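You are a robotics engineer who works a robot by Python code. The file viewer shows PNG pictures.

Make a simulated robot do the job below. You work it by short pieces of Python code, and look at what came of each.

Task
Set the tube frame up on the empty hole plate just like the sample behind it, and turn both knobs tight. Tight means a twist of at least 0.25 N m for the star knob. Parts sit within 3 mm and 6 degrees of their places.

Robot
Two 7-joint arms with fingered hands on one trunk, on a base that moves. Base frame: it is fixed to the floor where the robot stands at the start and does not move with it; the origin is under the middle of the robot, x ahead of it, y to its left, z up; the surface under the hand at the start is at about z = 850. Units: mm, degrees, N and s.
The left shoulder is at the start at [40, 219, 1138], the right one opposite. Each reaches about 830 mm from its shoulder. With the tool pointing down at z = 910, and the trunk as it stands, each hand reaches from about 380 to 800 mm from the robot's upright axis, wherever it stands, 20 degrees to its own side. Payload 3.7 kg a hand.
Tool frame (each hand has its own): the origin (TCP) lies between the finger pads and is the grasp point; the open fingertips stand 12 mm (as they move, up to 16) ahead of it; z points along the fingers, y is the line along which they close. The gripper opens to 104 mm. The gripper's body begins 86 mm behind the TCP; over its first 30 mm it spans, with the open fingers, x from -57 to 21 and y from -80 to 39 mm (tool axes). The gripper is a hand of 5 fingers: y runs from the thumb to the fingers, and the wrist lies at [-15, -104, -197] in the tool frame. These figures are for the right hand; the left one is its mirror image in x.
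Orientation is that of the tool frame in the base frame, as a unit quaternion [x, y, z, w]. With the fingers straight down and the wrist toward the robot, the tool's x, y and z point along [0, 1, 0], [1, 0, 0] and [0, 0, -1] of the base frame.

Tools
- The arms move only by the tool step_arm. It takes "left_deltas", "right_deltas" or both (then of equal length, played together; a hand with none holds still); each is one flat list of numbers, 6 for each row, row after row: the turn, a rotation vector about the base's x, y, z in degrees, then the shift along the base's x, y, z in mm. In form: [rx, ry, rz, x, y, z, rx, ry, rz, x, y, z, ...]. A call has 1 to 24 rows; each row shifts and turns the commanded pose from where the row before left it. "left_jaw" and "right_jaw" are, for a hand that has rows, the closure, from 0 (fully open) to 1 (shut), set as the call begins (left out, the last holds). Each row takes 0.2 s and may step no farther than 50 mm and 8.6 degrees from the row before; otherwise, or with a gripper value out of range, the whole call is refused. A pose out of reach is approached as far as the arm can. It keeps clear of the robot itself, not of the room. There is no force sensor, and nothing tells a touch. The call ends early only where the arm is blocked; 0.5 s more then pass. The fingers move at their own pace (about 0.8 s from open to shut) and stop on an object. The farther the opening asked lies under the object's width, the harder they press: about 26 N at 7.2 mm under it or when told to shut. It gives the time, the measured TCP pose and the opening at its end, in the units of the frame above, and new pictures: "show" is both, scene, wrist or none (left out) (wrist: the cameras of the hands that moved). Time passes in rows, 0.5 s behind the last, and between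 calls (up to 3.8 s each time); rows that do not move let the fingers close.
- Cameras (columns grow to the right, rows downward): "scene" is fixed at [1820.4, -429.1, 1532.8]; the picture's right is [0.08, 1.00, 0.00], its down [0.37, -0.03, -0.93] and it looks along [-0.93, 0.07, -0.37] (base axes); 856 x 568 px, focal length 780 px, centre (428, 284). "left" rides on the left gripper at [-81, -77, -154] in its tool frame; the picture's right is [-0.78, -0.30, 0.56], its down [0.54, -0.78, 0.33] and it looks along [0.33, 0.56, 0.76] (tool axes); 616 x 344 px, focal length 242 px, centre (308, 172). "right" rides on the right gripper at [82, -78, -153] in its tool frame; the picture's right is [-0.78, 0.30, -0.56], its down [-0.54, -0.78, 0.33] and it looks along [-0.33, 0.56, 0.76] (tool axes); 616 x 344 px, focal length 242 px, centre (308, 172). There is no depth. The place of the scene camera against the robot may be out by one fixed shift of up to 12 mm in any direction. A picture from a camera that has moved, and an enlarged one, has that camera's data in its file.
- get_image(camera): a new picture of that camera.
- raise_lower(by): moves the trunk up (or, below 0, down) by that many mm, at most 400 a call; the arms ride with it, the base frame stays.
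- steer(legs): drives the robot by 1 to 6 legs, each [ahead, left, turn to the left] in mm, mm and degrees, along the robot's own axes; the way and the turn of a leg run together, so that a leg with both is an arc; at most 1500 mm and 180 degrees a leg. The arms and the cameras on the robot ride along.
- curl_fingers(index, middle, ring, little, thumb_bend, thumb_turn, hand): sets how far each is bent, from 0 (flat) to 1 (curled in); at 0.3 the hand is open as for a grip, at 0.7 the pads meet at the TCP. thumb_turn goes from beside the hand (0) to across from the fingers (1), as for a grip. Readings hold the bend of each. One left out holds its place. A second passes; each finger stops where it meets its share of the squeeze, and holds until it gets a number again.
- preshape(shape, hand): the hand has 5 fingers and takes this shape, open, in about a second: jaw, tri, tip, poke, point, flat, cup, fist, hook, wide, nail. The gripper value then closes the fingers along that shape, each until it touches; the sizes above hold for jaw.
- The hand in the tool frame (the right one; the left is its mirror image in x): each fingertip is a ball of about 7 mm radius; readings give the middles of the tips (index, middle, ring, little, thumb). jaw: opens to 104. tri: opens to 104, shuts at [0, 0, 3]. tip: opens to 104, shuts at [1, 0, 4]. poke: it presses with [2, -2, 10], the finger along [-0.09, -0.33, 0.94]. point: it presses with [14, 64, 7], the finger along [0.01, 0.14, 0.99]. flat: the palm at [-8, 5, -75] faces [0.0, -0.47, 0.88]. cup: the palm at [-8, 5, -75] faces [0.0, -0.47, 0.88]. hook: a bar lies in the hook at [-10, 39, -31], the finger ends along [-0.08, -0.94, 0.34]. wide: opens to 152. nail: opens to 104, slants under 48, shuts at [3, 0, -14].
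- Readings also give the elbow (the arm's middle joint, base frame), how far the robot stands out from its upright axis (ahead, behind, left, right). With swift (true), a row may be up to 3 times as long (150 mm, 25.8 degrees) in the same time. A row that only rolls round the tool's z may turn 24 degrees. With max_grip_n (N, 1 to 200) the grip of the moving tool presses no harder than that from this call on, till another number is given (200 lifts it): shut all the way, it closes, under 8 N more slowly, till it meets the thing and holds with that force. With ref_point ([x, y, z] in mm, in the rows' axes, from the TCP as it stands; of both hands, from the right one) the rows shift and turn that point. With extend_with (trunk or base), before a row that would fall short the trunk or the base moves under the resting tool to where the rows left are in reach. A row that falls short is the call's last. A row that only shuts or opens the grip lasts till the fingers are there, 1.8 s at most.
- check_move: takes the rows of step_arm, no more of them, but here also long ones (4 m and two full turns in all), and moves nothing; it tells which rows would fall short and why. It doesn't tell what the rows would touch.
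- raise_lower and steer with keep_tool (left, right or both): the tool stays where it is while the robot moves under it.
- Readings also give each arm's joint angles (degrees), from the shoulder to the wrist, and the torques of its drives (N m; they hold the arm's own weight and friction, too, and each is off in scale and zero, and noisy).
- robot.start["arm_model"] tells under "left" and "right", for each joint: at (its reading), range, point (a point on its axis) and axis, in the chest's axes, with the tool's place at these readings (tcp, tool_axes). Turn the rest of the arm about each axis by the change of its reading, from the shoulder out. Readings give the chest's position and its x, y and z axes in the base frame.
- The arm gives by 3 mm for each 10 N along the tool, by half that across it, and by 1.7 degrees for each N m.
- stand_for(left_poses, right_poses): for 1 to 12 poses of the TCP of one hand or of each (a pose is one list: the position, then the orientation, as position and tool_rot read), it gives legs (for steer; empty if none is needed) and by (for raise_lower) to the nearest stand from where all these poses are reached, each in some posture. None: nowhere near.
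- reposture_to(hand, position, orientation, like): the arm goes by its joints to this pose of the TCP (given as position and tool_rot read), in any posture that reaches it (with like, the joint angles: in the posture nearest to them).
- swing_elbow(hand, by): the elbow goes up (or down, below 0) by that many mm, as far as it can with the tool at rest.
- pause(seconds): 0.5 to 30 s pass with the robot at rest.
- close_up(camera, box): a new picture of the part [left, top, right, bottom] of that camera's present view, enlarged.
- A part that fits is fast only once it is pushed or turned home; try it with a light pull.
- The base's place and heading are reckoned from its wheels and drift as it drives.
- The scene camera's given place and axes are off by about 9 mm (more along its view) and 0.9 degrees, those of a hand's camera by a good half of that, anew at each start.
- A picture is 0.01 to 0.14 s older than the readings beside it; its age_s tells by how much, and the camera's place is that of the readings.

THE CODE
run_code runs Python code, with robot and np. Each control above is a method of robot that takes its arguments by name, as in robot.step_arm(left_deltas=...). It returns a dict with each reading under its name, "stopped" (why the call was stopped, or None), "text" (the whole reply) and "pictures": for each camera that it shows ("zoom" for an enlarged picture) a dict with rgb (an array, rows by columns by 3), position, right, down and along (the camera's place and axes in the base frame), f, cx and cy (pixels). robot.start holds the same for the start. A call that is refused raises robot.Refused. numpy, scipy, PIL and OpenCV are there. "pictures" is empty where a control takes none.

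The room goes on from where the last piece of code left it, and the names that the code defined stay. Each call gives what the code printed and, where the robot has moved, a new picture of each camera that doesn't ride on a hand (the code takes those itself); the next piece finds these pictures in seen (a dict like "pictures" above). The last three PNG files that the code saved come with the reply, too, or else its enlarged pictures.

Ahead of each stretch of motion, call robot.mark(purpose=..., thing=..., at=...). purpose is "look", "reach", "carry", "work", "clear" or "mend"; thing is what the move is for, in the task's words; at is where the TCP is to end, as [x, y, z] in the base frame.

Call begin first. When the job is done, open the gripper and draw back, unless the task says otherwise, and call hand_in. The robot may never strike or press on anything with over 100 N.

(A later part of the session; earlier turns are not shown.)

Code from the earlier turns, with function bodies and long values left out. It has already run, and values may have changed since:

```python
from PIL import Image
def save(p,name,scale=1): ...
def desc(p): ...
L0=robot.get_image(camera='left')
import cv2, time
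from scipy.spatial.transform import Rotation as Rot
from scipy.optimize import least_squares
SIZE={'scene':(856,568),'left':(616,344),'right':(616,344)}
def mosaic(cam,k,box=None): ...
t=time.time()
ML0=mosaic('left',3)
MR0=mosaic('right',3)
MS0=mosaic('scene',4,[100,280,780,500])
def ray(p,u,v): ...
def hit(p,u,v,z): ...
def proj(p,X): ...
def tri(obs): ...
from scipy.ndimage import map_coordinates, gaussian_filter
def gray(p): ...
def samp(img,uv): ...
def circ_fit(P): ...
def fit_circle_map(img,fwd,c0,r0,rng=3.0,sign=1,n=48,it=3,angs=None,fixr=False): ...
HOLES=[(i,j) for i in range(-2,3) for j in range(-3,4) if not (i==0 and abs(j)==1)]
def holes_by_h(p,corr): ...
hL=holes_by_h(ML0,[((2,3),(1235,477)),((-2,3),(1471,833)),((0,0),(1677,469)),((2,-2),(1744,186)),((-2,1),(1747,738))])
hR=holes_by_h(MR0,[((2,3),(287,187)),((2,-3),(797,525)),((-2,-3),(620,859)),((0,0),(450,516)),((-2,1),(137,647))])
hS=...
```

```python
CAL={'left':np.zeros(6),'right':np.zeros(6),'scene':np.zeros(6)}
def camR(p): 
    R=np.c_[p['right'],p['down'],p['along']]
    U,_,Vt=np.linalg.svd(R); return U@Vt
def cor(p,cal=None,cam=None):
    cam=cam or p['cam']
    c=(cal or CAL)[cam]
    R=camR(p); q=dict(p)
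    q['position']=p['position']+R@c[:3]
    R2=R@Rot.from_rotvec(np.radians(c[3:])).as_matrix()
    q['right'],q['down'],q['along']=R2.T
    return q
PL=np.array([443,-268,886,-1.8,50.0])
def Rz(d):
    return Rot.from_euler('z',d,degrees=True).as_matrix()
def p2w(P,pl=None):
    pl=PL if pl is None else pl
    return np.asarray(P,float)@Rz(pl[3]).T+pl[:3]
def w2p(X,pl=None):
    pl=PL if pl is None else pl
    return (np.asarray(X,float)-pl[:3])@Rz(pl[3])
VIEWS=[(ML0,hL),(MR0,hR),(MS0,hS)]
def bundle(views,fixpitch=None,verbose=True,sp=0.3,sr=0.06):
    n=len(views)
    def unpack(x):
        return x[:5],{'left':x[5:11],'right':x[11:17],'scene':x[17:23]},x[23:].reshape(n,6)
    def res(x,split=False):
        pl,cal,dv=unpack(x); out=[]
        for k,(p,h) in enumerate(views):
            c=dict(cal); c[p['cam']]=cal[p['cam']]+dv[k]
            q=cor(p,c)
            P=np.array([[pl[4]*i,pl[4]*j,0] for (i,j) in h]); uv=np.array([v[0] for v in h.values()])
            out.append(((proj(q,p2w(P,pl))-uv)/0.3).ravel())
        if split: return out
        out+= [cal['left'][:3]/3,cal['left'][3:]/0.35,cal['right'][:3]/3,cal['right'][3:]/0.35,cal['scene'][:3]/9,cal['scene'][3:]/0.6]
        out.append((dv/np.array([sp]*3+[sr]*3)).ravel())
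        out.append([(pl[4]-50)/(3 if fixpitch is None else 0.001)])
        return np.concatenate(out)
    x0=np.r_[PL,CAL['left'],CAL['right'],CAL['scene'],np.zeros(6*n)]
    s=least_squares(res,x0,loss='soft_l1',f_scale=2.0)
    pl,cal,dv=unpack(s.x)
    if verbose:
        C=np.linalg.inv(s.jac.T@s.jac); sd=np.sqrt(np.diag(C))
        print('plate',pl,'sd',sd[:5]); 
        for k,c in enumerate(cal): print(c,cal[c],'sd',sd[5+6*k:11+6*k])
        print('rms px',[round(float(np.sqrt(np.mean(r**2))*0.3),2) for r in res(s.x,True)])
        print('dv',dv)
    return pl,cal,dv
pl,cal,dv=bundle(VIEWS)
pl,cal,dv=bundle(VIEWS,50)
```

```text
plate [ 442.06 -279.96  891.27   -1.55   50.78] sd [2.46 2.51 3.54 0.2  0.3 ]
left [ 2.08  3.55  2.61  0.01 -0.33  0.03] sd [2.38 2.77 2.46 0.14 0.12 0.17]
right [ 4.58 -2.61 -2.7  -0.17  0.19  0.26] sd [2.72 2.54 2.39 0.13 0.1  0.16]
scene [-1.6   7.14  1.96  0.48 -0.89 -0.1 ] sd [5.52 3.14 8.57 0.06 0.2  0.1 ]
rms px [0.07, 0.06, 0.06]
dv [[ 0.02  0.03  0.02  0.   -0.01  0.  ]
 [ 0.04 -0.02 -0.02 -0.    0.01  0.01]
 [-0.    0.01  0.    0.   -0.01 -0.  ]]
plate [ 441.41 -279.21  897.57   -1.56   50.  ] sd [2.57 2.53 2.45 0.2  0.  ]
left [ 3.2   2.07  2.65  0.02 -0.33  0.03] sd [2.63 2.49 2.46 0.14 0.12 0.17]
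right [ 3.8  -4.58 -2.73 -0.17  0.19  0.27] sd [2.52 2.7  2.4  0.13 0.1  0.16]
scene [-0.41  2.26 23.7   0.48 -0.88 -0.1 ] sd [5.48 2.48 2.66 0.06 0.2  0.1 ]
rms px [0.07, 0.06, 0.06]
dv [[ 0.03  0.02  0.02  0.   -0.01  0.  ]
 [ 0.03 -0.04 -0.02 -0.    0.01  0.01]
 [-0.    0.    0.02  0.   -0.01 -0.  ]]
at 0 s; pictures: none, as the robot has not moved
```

```python
PL=pl.copy(); CAL={k:v.copy() for k,v in cal.items()}
cL,cR,cS=cor(ML0),cor(MR0),cor(MS0)
def T(name,obs):
    X,e=tri(obs); print(name,w2p(X),e); return w2p(X)
T('stud L top',[(cL,1566,478),(cR,333,391),(cS,1088/0.7,57/0.7)])
T('stud R top',[(cR,571,531),(cS,941/0.7,60/0.7)])
T('sample hole -2,3',[(cL,1154,355),(cR,436,93),(cS,1291/0.7,281/0.7)])
T('sample hole -2,0',[(cL,1383,204),(cR,669,268)])
T('sample hole -2,-3',[(cL,1677,10),(cR,859,409),(cS,789/0.7,291/0.7)])
T('sample hole 2,-3',[(cR,944,249),(cS,781/0.7,479/0.7)])
T('sample hole 2,3',[(cL,1044,190),(cS,1364/0.7,466/0.7)])
T('plate corner 2,3',[(cL,1178,467),(cR,275,127),(cS,1303/0.7,220/0.7)])
T('tray corner far top',[(cL,1063,466),(cR,246,17),(cS,1428/0.7,299/0.7)])
T('tray corner far bottom',[(cR,246,44),(cS,1427/0.7,323/0.7)])
T('sample corner bottom',[(cL,1158,430),(cR,362,134)])
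T('blue top',[(cL,1018,519),(cS,1478/0.7,221/0.7)])
T('orange top',[(cL,1185,882),(cS,1389/0.7,106/0.7)])
T('sample blue -2,1',[(cL,1295,227),(cR,610,178),(cS,1124/0.7,235/0.7)])
T('frame corner',[(cL,1141,268),(cR,503,52),(cS,1265/0.7,245/0.7)])
T('knob top',[(cL,1190,90),(cR,715,50),(cS,1150/0.7,255/0.7)])
def ortho(p,z,xr,yr,s=4):
    # top view in plate frame, x up, y left
    xs=np.arange(xr[1],xr[0],-1/s)-0.5/s; ys=np.arange(yr[1],yr[0],-1/s)-0.5/s
    X,Y=np.meshgrid(xs,ys,indexing='ij')
    W=p2w(np.stack([X,Y,np.full_like(X,z)],-1))
    uv=proj(p,W); behind=((W-p['position'])@p['along'])<1
    uv[behind]=-10
    return cv2.remap(p['rgb'],(uv[...,0]-0.5).astype(np.float32),(uv[...,1]-0.5).astype(np.float32),cv2.INTER_CUBIC)
def grid(im,xr,yr,s=4,step=25,col=(255,0,0)):
    im=np.ascontiguousarray(im.copy()); ov=im.copy()
    for x in np.arange(np.ceil(xr[0]/step)*step,xr[1],step):
        r=int(round((xr[1]-x)*s)); cv2.line(ov,(0,r),(im.shape[1],r),col,1); 
    for y in np.arange(np.ceil(yr[0]/step)*step,yr[1],step):
        c=int(round((yr[1]-y)*s)); cv2.line(ov,(c,0),(c,im.shape[0]),col,1)
    im=cv2.addWeighted(im,0.6,ov,0.4,0)
    for x in np.arange(np.ceil(xr[0]/step)*step,xr[1],step):
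        cv2.putText(im,'%d'%x,(2,int(round((xr[1]-x)*s))-2),0,0.45,(255,255,0),1)
    for y in np.arange(np.ceil(yr[0]/step)*step,yr[1],step):
        cv2.putText(im,'%d'%y,(int(round((yr[1]-y)*s))+2,12),0,0.45,(255,255,0),1)
    return im
def sv(a,name): Image.fromarray(np.asarray(a).astype(np.uint8)).save(name)
```

```text
stud L top [-0.38 49.77 62.86] [0.67, 0.18, 0.8]
stud R top [ -0.31 -49.87  62.72] [0.62, 0.62]
sample hole -2,3 [205.18 150.19   0.2 ] [0.58, 0.47, 0.27]
sample hole -2,0 [203.87   0.44   1.4 ] [0.46, 0.46]
sample hole -2,-3 [ 205.11 -149.92    0.25] [0.11, 0.54, 0.47]
sample hole 2,-3 [ 405.6  -149.92    0.42] [0.56, 0.56]
sample hole 2,3 [405.28 149.51   0.04] [0.34, 0.34]
plate corner 2,3 [124.63 174.03   0.41] [0.34, 0.56, 0.3]
tray corner far top [186.73 240.53 -23.99] [0.82, 0.81, 0.56]
tray corner far bottom [185.55 241.38 -41.35] [0.36, 0.36]
sample corner bottom [179.   173.98 -38.66] [0.27, 0.27]
blue top [148.3  277.93   8.8 ] [0.71, 0.71]
orange top [-79.98 278.6  -12.27] [0.12, 0.12]
sample blue -2,1 [203.42  49.34  32.54] [0.79, 0.93, 0.29]
frame corner [232.01 128.79  39.04] [5.82, 5.72, 1.09]
knob top [305.2   50.01  72.12] [0.19, 0.64, 0.48]
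at 0 s; pictures: none, as the robot has not moved
```

```python
HR=cor(mosaic('right',6,[110,0,340,150])); HL=cor(mosaic('left',6,[330,0,560,130])); HS=cor(mosaic('scene',6,[345,345,620,490]))
xr=(305.2-130,305.2+130); yr=(-180,180)
def show_sample(z):
    ims=[grid(ortho(p,z,xr,yr,4),xr,yr,4,step=50) for p in (HR,HL,HS)]
    for n,i in zip('abc',ims): sv(i,n+'.png')
show_sample(35)
```

```text
at 0 s; pictures: a.png, b.png, c.png
```

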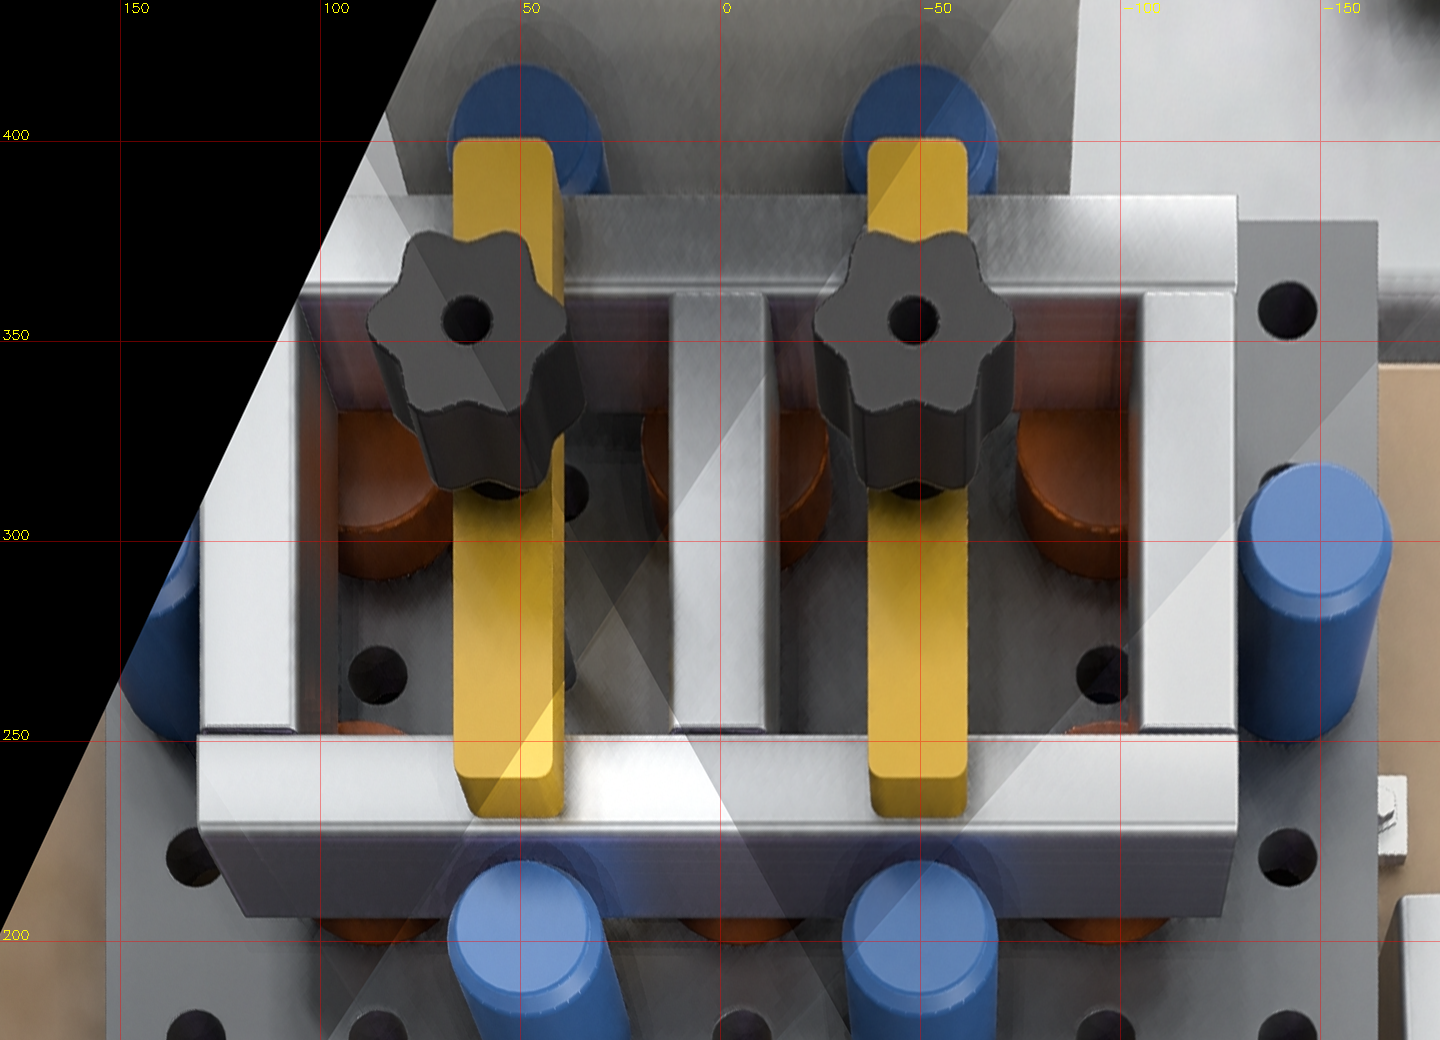

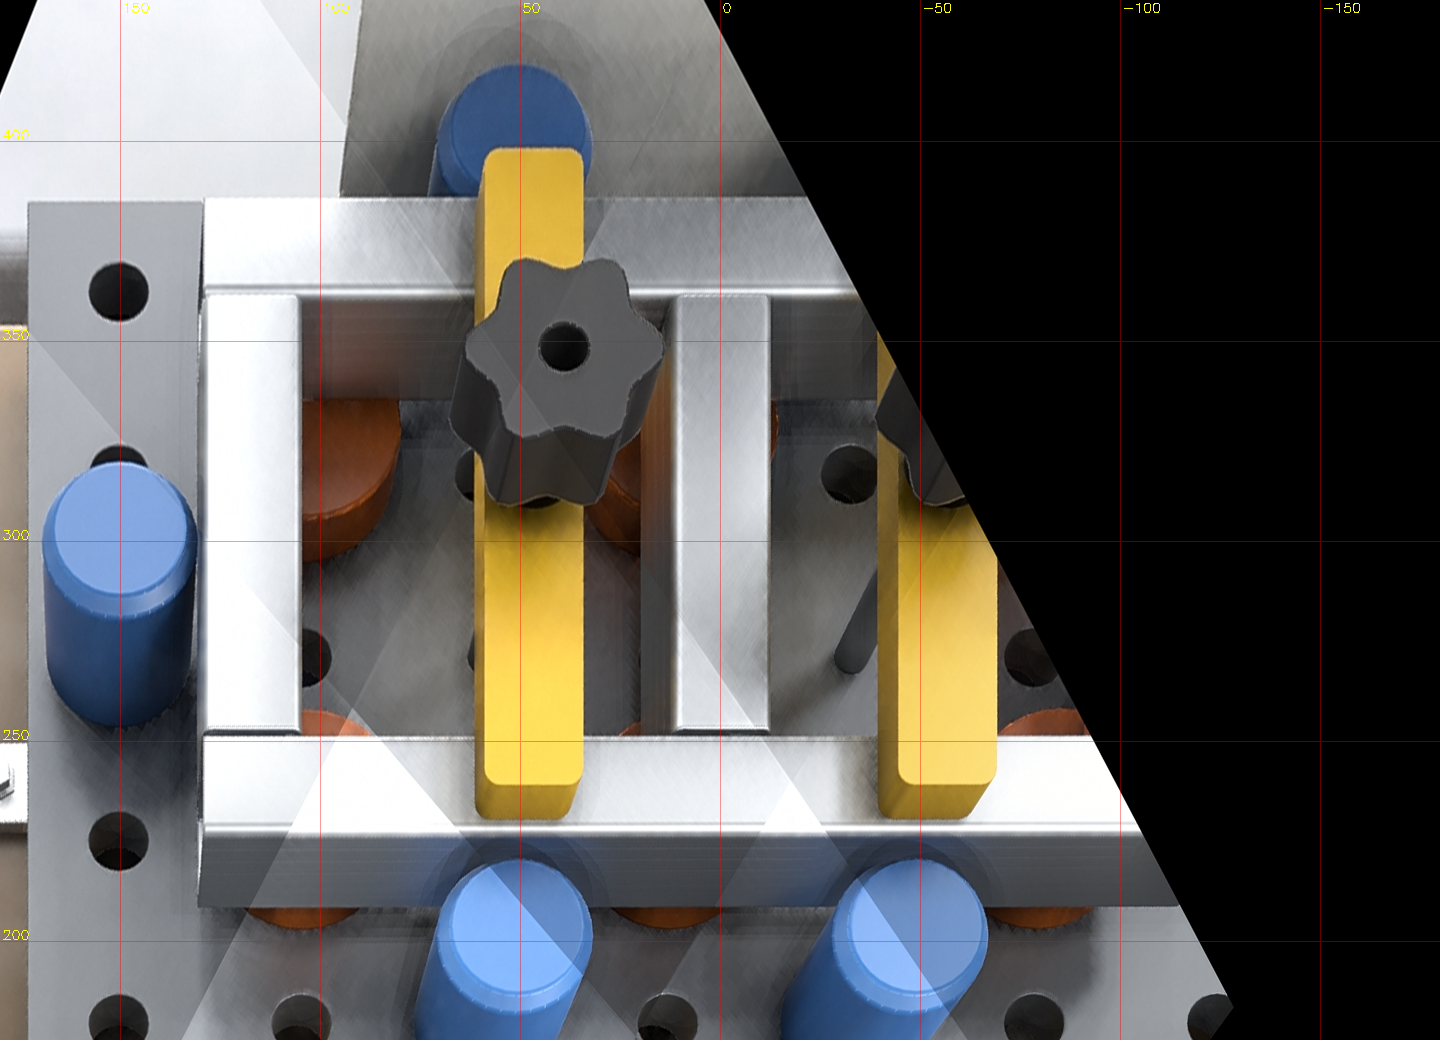

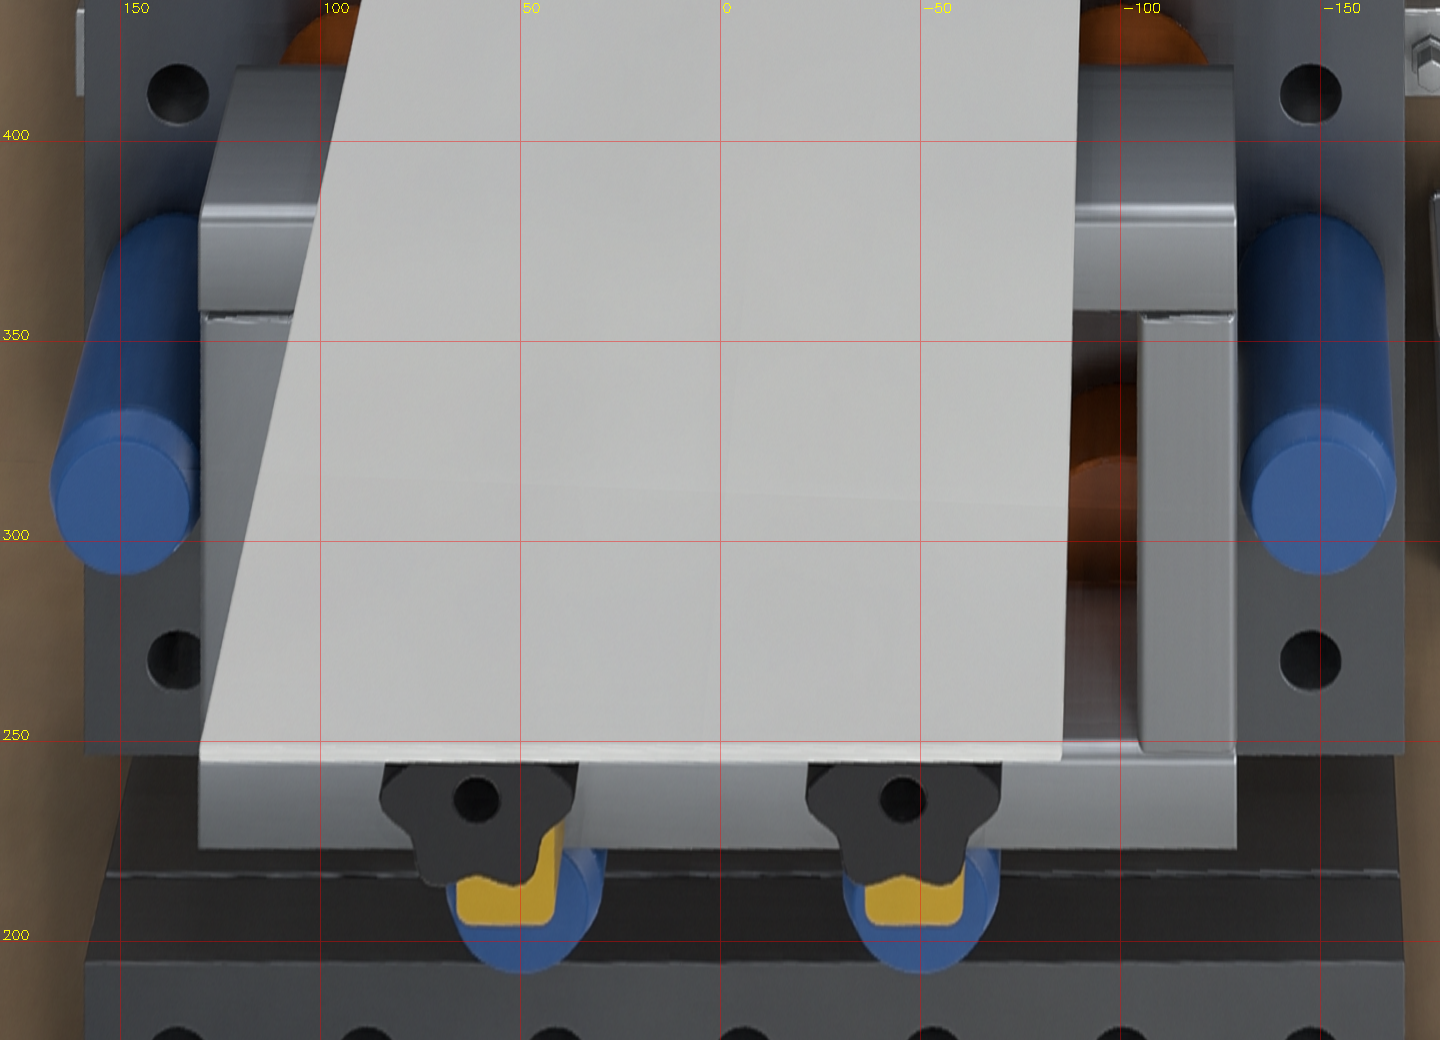

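```python
def chan(p,w):
    return gaussian_filter(p['rgb'].astype(float)@np.array(w,float),0.8)
def circ(p,img,c0,z,r0,rng=3,sign=-1,angs=None,fixr=False):
    fwd=lambda P: proj(p,p2w(np.c_[P,np.full(len(P),z)]))
    return fit_circle_map(img,fwd,c0,r0,rng,sign,angs=angs,fixr=fixr)
TL=cor(mosaic('left',6,[265,150,440,344])); TS=cor(mosaic('scene',6,[565,305,750,400]))
xr=(-130,200); yr=(230,470)
a=np.hstack([grid(ortho(p,-12,xr,yr,3),xr,yr,3,step=50) for p in (TL,TS)]); sv(a,'a.png')
a=np.hstack([grid(ortho(p,9,xr,yr,3),xr,yr,3,step=50) for p in (TL,TS)]); sv(a,'b.png')
PS=cor(mosaic('scene',6,[130,315,375,450]))
xr=(-130,350); yr=(-560,-160)
a=np.hstack([grid(ortho(p,-15,xr,yr,2.3),xr,yr,2.3,step=50) for p in (PS,cR)]); sv(a,'c.png')
```

```text
at 0 s; pictures: a.png, b.png, c.png
```

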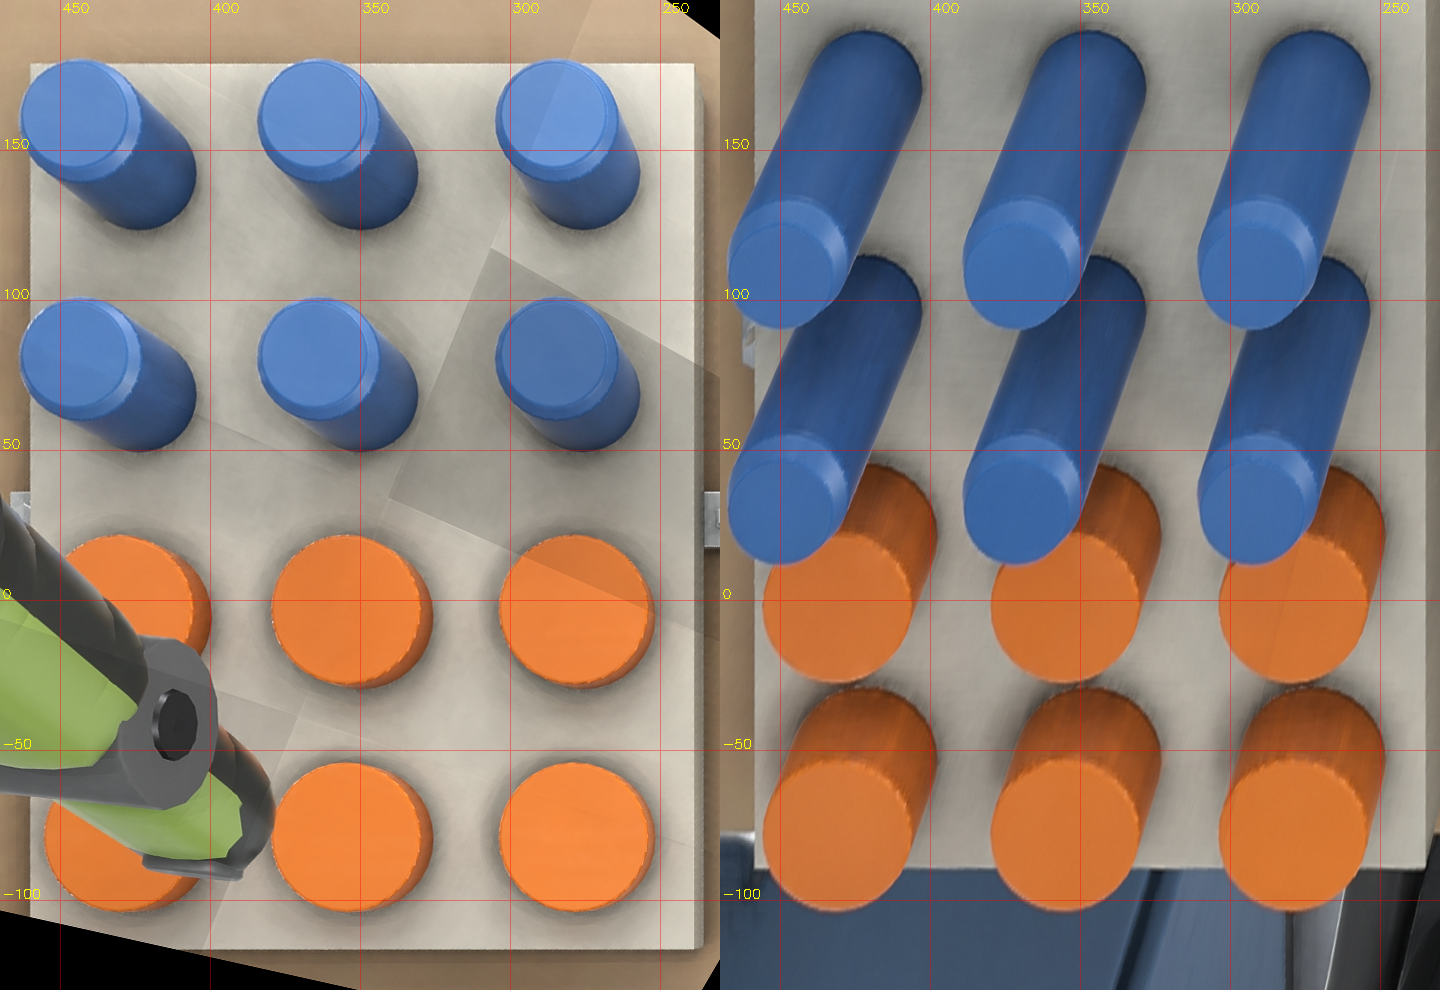

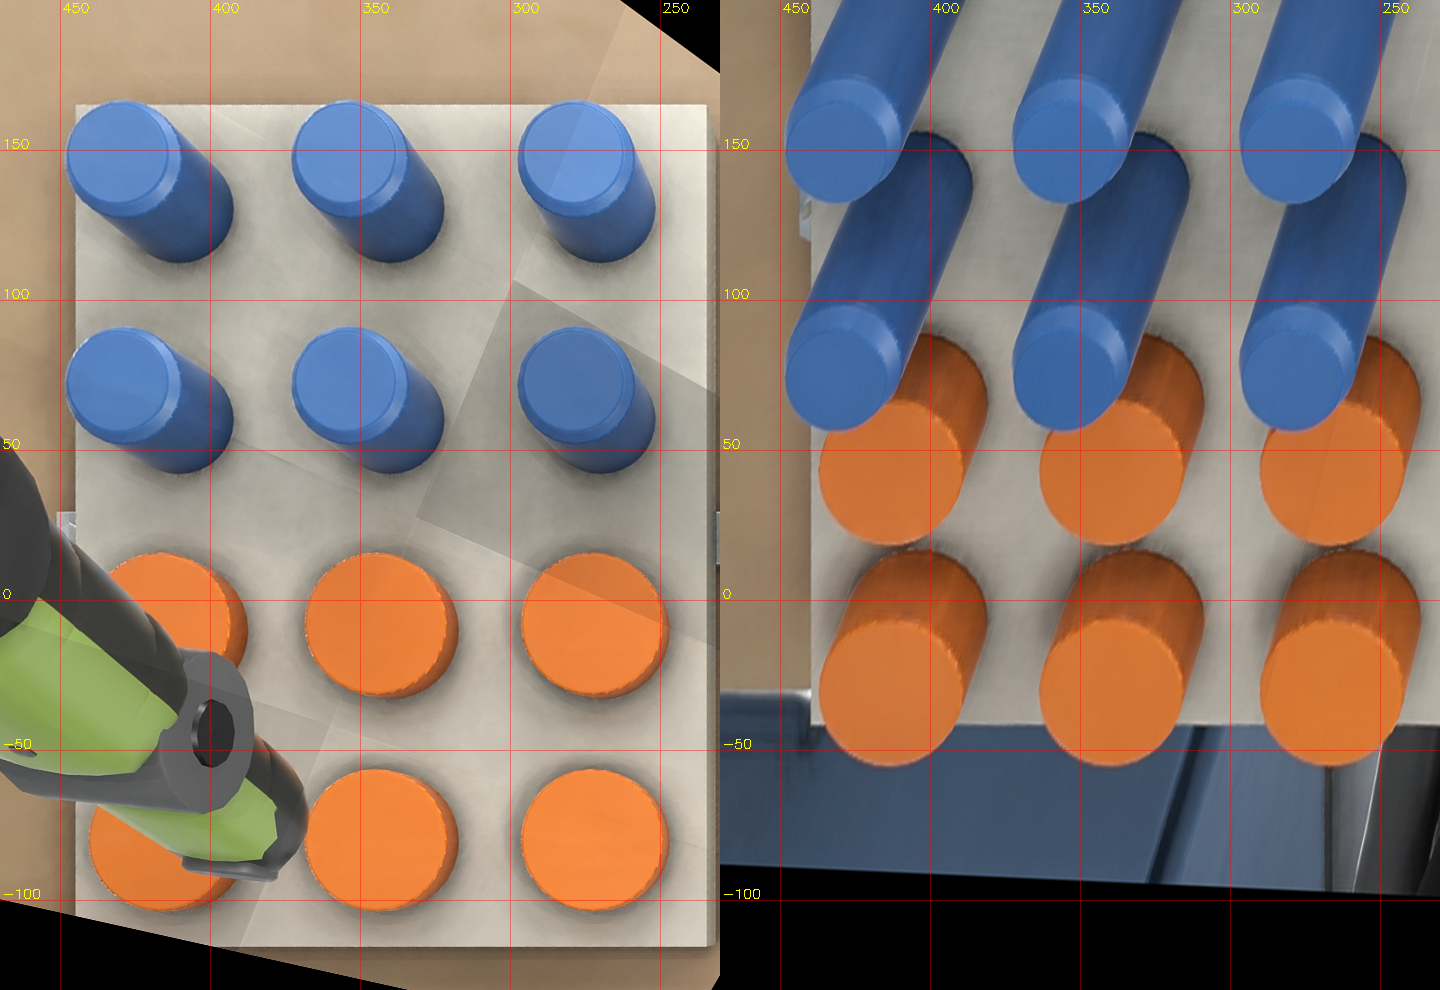

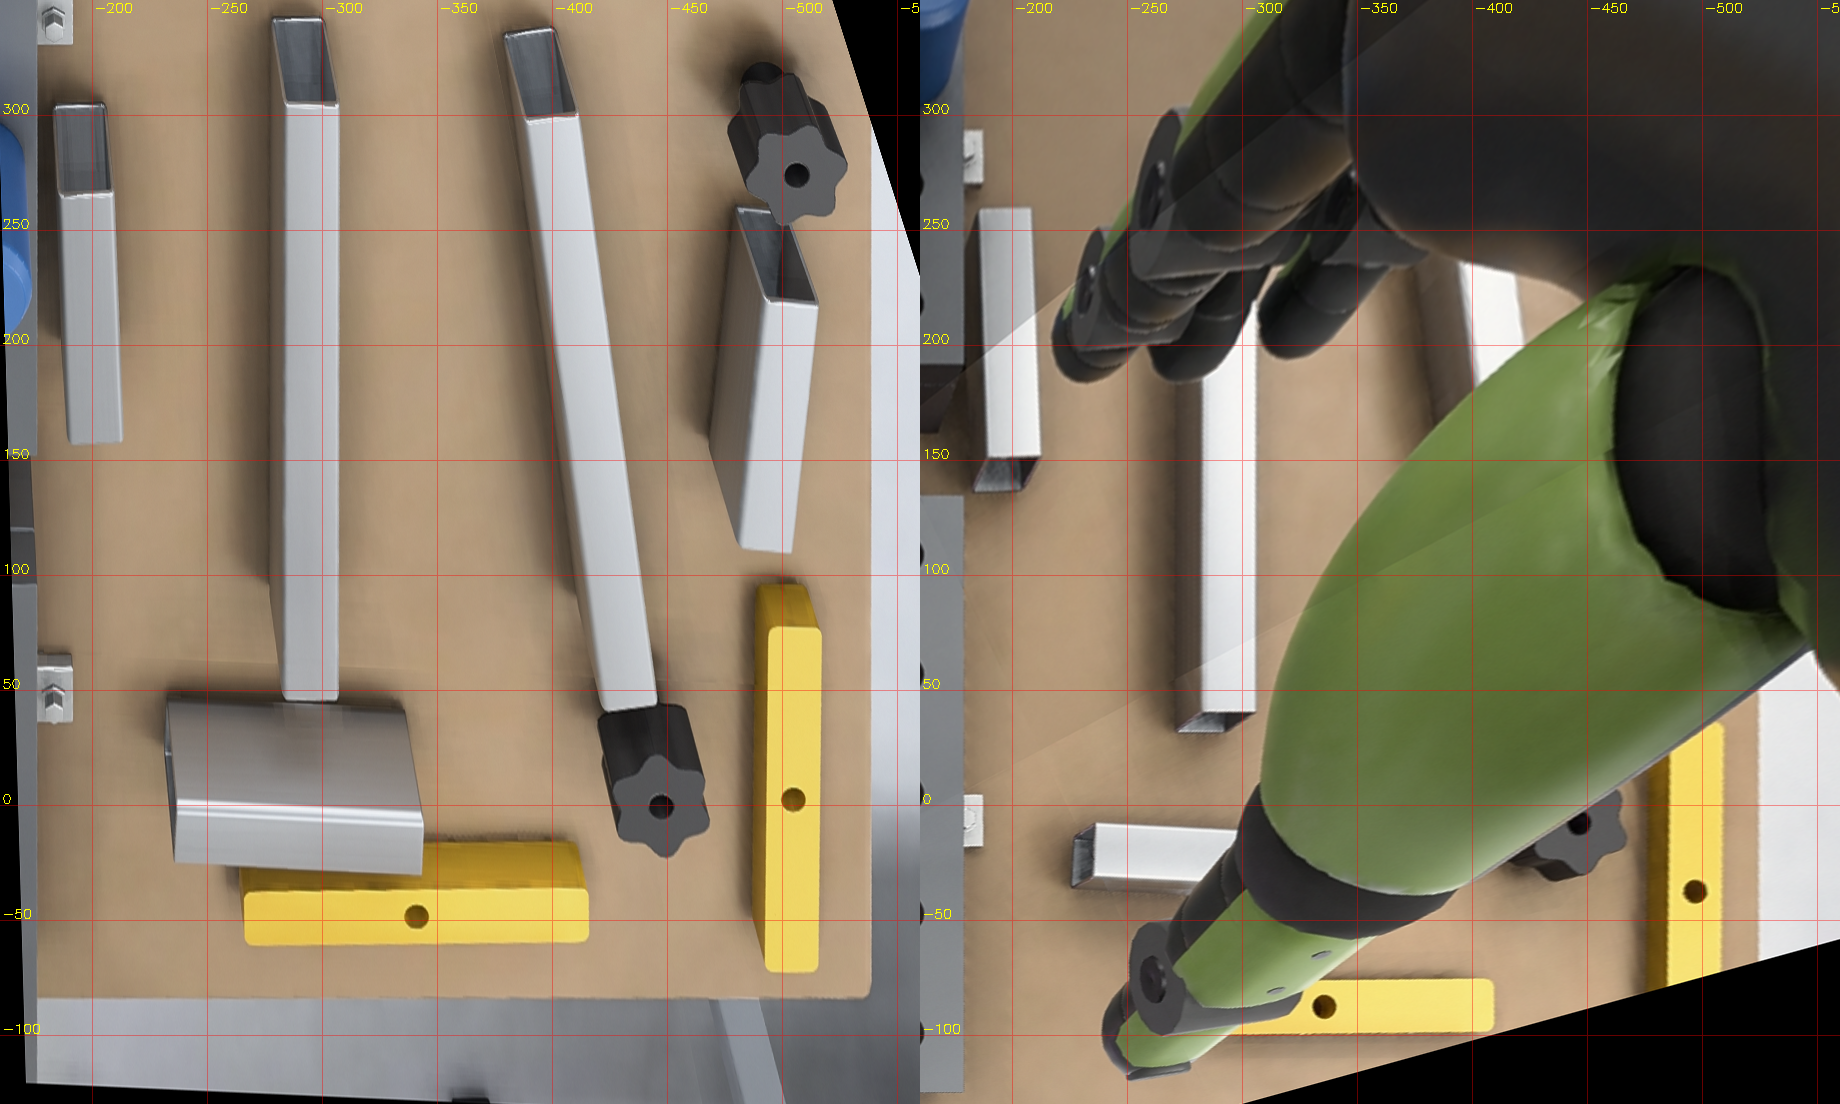

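```python
R0=np.array([[0,1,0],[1,0,0],[0,0,-1.]]).T
def Rtool(yaw): return Rz(yaw)@R0
def pose(Pp,yaw): return [*map(float,p2w(Pp)),*map(float,Rot.from_matrix(Rtool(yaw+PL[3])).as_quat())]
# tray pegs
for name,xs,z,r,w in (('pad',(-79.3,-3.3),-12,25,(1,0,-1)),('stop',(72.7,148.7),9,19,(-1,0,1))):
    for x in xs:
        for y in (279,355,431):
            out=[]
            for p in (TL,TS):
                img=chan(p,w)
                if name=='pad':
                    angs=np.arange(-20,130,5) if p is TL else np.arange(90,250,5)
                    out.append(circ(p,img,(x,y),z,r,3,-1,angs=angs,fixr=False)[:2])
            if out: print(name,out)
xr=(-130,350); yr=(-560,-160)
sv(np.hstack([grid(ortho(p,-17.3,xr,yr,2.3),xr,yr,2.3,step=50) for p in (PS,cR)]),'c.png')
lp=[pose((148.7,431,0),0),pose((-79,431,-10),0),pose((-79,279,-10),0),pose((0,-150,20),0),pose((100,-50,20),0),pose((-100,-50,20),0),pose((50,-100,15),0)]
rp=[pose((285,-503,-15),-45),pose((160,-497,-20),-90),pose((170,-420,-20),-90),pose((-80,-335,-25),0),pose((0,117,30),90),pose((-67,0,30),0),pose((0,50,70),0)]
print(robot.stand_for(left_poses=lp,right_poses=rp)['text'])
```

```text
pad [(array([-79.04, 278.8 ]), np.float64(24.79118975264706)), (array([-79.14, 279.34]), np.float64(24.415040645468284))]
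pad [(array([-79.06, 354.58]), np.float64(24.841425216824366)), (array([-79.16, 355.3 ]), np.float64(24.407061573131028))]
pad [(array([-79.19, 431.22]), np.float64(24.067259708744178)), (array([-79.2 , 431.32]), np.float64(24.437146298494095))]
pad [(array([ -3.17, 278.77]), np.float64(24.788112781231987)), (array([ -3.02, 279.24]), np.float64(24.391635613066587))]
pad [(array([ -3.21, 354.61]), np.float64(24.808408381974733)), (array([ -2.92, 355.2 ]), np.float64(24.45470447953504))]
pad [(array([ -2.33, 430.4 ]), np.float64(23.942440686117056)), (array([ -2.95, 431.27]), np.float64(24.47221259391255))]
legs: None
by: None
at 0 s; pictures: scene, c.png
```

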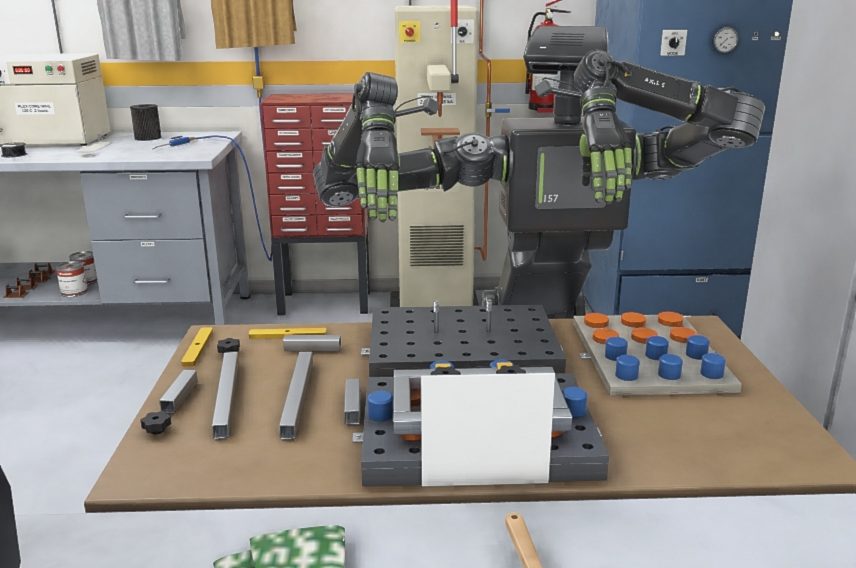

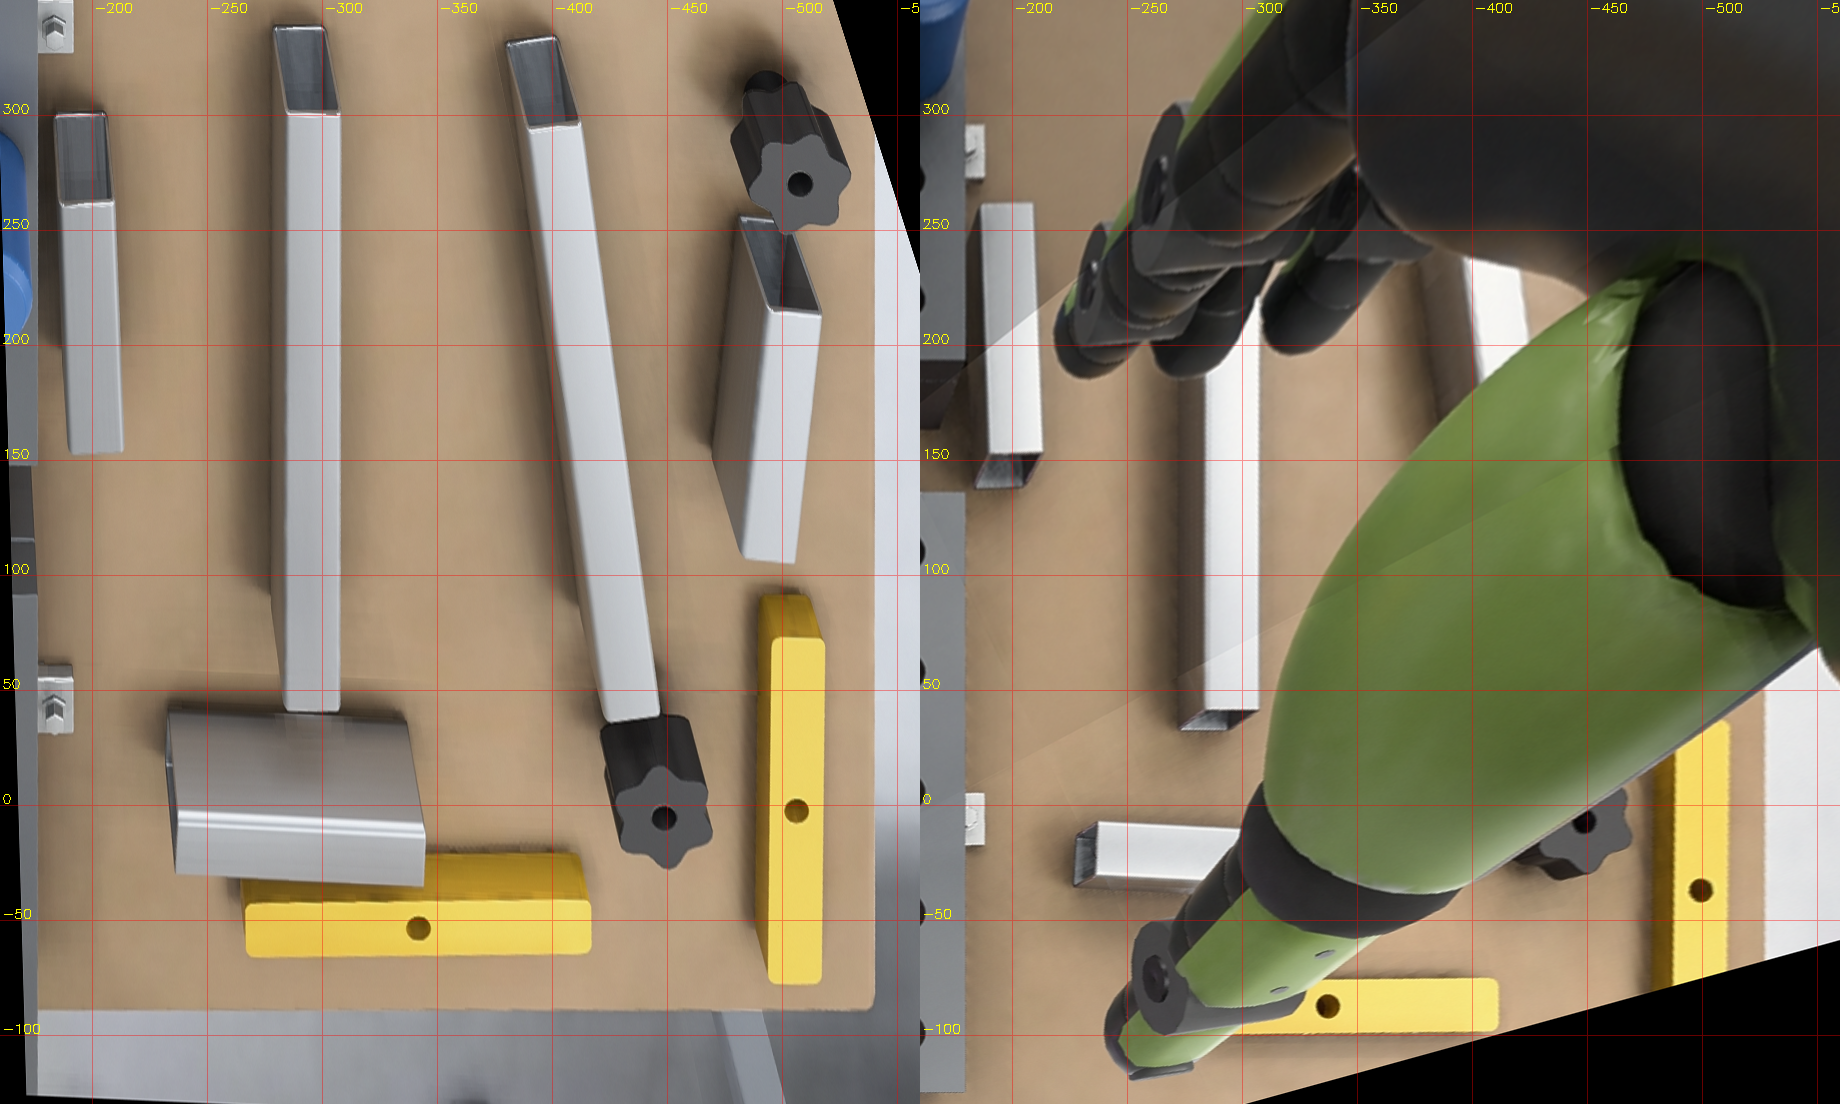

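```python
AM=robot.start['arm_model']
def fk(hand,q,full=False):
    m=AM[hand]; R=np.eye(3); t=np.zeros(3); pts=[]
    for k in range(7):
        a=np.array(m['axis'][k]); a/=np.linalg.norm(a); p=np.array(m['point'][k])
        pts.append(R@p+t)
        Rk=Rot.from_rotvec(a*np.radians(q[k]-m['at'][k])).as_matrix()
        t=R@(p-Rk@p)+t; R=R@Rk
    P=R@np.array(m['tcp'])+t; Rt=R@np.array(m['tool_axes']).T
    return (P,Rt,pts) if full else (P,Rt)
def ik(hand,P,Rt,q0,chest,margin=3):
    m=AM[hand]; lo=np.array(m['range'])[:,0]+margin; hi=np.array(m['range'])[:,1]-margin
    Pc=np.asarray(P)-chest
    def r(q):
        p,R=fk(hand,q)
        return np.r_[p-Pc,Rot.from_matrix(R@Rt.T).as_rotvec()*200,(q-q0)*0.003]
    s=least_squares(r,np.clip(q0,lo+.01,hi-.01),bounds=(lo,hi),max_nfev=60)
    return s.x,np.linalg.norm(s.fun[:6])
print(robot.stand_for(left_poses=lp)['text'])
print(robot.stand_for(right_poses=rp)['text'])
for by in (-200,-280,-350):
    ch=np.array([4-0.027*-by,by,1137.])
    print('base y',by)
    for h,ps in (('left',lp),('right',rp)):
        for p in ps:
            q,e=ik(h,p[:3],Rot.from_quat(p[3:]).as_matrix(),np.array(AM[h]['at']),ch)
            print(h,w2p(p[:3]).round(0),q.round(0),round(e,1))
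```

```text
legs: [[0.0, -225.0, 0.0]]
by: 0.0
legs: [[75.0, -225.0, 0.0], [0.0, 0.0, 15.0]]
by: -200.0
base y -200
left [149. 431.   0.] [ 82.  57. -85.  83.  68. -54.  31.] 0.0
left [-79. 431. -10.] [  87.   94. -100.  133.   54.  -54.   49.] 0.0
left [-79. 279. -10.] [ 43.  59. -51. 141.  39. -91.  65.] 5.7
left [  -0. -150.   20.] [ 85. -20. -90.  73.  48. -89.  91.] 8.0
left [100. -50.  20.] [ 90.  -6. -94.  70.  55. -78.  80.] 0.0
left [-100.  -50.   20.] [  91.   -7.  -95.  109.   56. -101.  113.] 0.0
left [  50. -100.   15.] [ 90. -14. -95.  71.  54. -82.  88.] 0.0
right [ 285. -503.  -15.] [ 79.  29. -22.   7.  10. -45.  28.] 44.3
right [ 160. -497.  -20.] [ 73.  36. -48.  29.  19. -85.  79.] 0.0
right [ 170. -420.  -20.] [ 67.  32. -41.  42.  13. -96.  85.] 0.0
right [ -80. -335.  -25.] [ 22. 108. -50. 128.  52. -30.  56.] 0.0
right [ -0. 117.  30.] [ 63.  18. -56.  94.  79. -81. -24.] 0.0
right [-67.   0.  30.] [  66.   31.  -70.  136.   41. -112.   87.] 0.0
right [ 0. 50. 70.] [  77.   23.  -71.  118.   47. -106.   83.] 0.0
base y -280
left [149. 431.   0.] [ 79.  60. -81.  72.  77. -52.  13.] 0.0
left [-79. 431. -10.] [  89.  101. -100.  122.   68.  -47.   27.] 0.0
left [-79. 279. -10.] [ 85.  83. -98. 140.  46. -64.  66.] 0.0
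left [  -0. -150.   20.] [ 91.  -7. -95.  89.  54. -89.  97.] 0.0
left [100. -50.  20.] [ 89.   8. -93.  85.  53. -79.  80.] 0.0
left [-100.  -50.   20.] [  89.    7.  -94.  124.   53. -102.  113.] 0.0
left [  50. -100.   15.] [ 89.   1. -94.  89.  52. -84.  89.] 0.0
right [ 285. -503.  -15.] [ 80.  23. -34.   8.  17. -51.  36.] 20.9
right [ 160. -497.  -20.] [ 65.  34. -40.  48.  13. -99.  86.] 0.0
right [ 170. -420.  -20.] [  64.   28.  -41.   52.   12. -106.   92.] 0.0
right [ -80. -335.  -25.] [ 27.  95. -47. 138.  44. -52.  65.] 0.0
right [ -0. 117.  30.] [ 71.   8. -66.  84.  81. -72. -20.] 0.0
right [-67.   0.  30.] [  74.   16.  -79.  126.   43. -112.   97.] 0.0
right [ 0. 50. 70.] [  83.    9.  -78.  107.   48. -104.   89.] 0.0
base y -350
left [149. 431.   0.] [ 75.  60. -73.  59.  84. -53.  -5.] 0.0
left [-79. 431. -10.] [  95.  103. -104.  109.   82.  -45.    7.] 0.0
left [-79. 279. -10.] [  87.   94. -100.  133.   54.  -54.   49.] 0.0
left [  -0. -150.   20.] [ 90.   5. -94. 103.  52. -90.  97.] 0.0
left [100. -50.  20.] [ 88.  20. -92.  94.  52. -78.  77.] 0.0
left [-100.  -50.   20.] [  88.   21.  -94.  135.   51. -102.  109.] 0.0
left [  50. -100.   15.] [ 87.  14. -92. 100.  50. -85.  87.] 0.0
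right [ 285. -503.  -15.] [ 81.  16. -23.   8.   3. -57.  41.] 6.4
right [ 160. -497.  -20.] [  64.   31.  -44.   56.   16. -107.   94.] 0.0
right [ 170. -420.  -20.] [  67.   24.  -50.   55.   19. -111.  102.] 0.0
right [ -80. -335.  -25.] [  8.  59. -14. 141.  38. -88.  49.] 7.7
right [ -0. 117.  30.] [ 74.  -4. -69.  71.  79. -70. -20.] 0.0
right [-67.   0.  30.] [  80.    4.  -85.  114.   46. -109.  102.] 0.0
right [ 0. 50. 70.] [  87.   -3.  -82.   94.   50. -101.   91.] 0.0
at 0 s; pictures: scene
```

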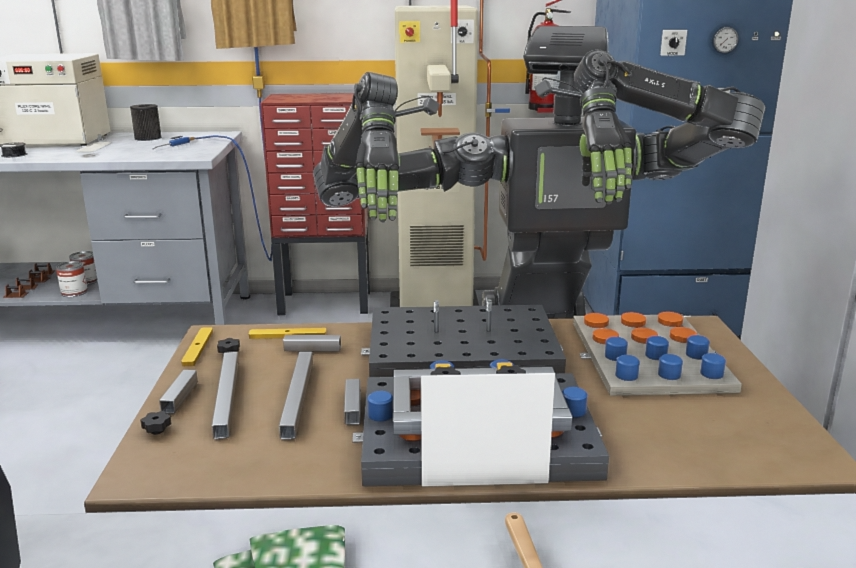

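```python
for z in (100,200,300):
    print(z,[hit(cR,u,v,z).round(0) for u,v in ((0,765),(100,815),(145,870),(160,950),(140,1030))],[hit(cL,u,v,z).round(0) for u,v in ((1375,1022),(1562,948),(1720,1020))])
zt=PL[2]-42.3
print('table edge',[hit(cR,u,v,zt).round(0) for u,v in ((0,730),(700,1025))],[hit(cL,u,v,zt).round(0) for u,v in ((1300,1005),(1848,862))])
print('table corners',[hit(cS,u/.7,v/.7,zt).round(0) for u,v in ((255,128),(1725,101))])
z1=robot.close_up(camera='scene',box=[330,90,450,230]); save(z1['pictures']['zoom'],'a.png',1.5)
z1=robot.close_up(camera='scene',box=[530,60,680,220]); save(z1['pictures']['zoom'],'b.png',1.5)
```

```text
100 [array([253.,  15., 100.]), array([240., -84., 100.]), array([ 207., -152.,  100.]), array([ 148., -212.,  100.]), array([  84., -243.,  100.])] [array([195.,  85., 100.]), array([ 209., -143.,  100.]), array([ 116., -228.,  100.])]
200 [array([258., -15., 200.]), array([ 246., -106.,  200.]), array([ 217., -167.,  200.]), array([ 162., -222.,  200.]), array([ 103., -251.,  200.])] [array([207.,  68., 200.]), array([ 220., -141.,  200.]), array([ 135., -220.,  200.])]
300 [array([263., -45., 300.]), array([ 253., -127.,  300.]), array([ 226., -183.,  300.]), array([ 176., -233.,  300.]), array([ 123., -259.,  300.])] [array([220.,  51., 300.]), array([ 232., -140.,  300.]), array([ 154., -211.,  300.])]
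table edge [array([ 303., -202.,  855.]), array([ 285., -511.,  855.])] [array([304., -16., 855.]), array([ 294., -232.,  855.])]
table corners [array([ 281., -831.,  855.]), array([311., 279., 855.])]
at 0 s; pictures: a.png, b.png
```

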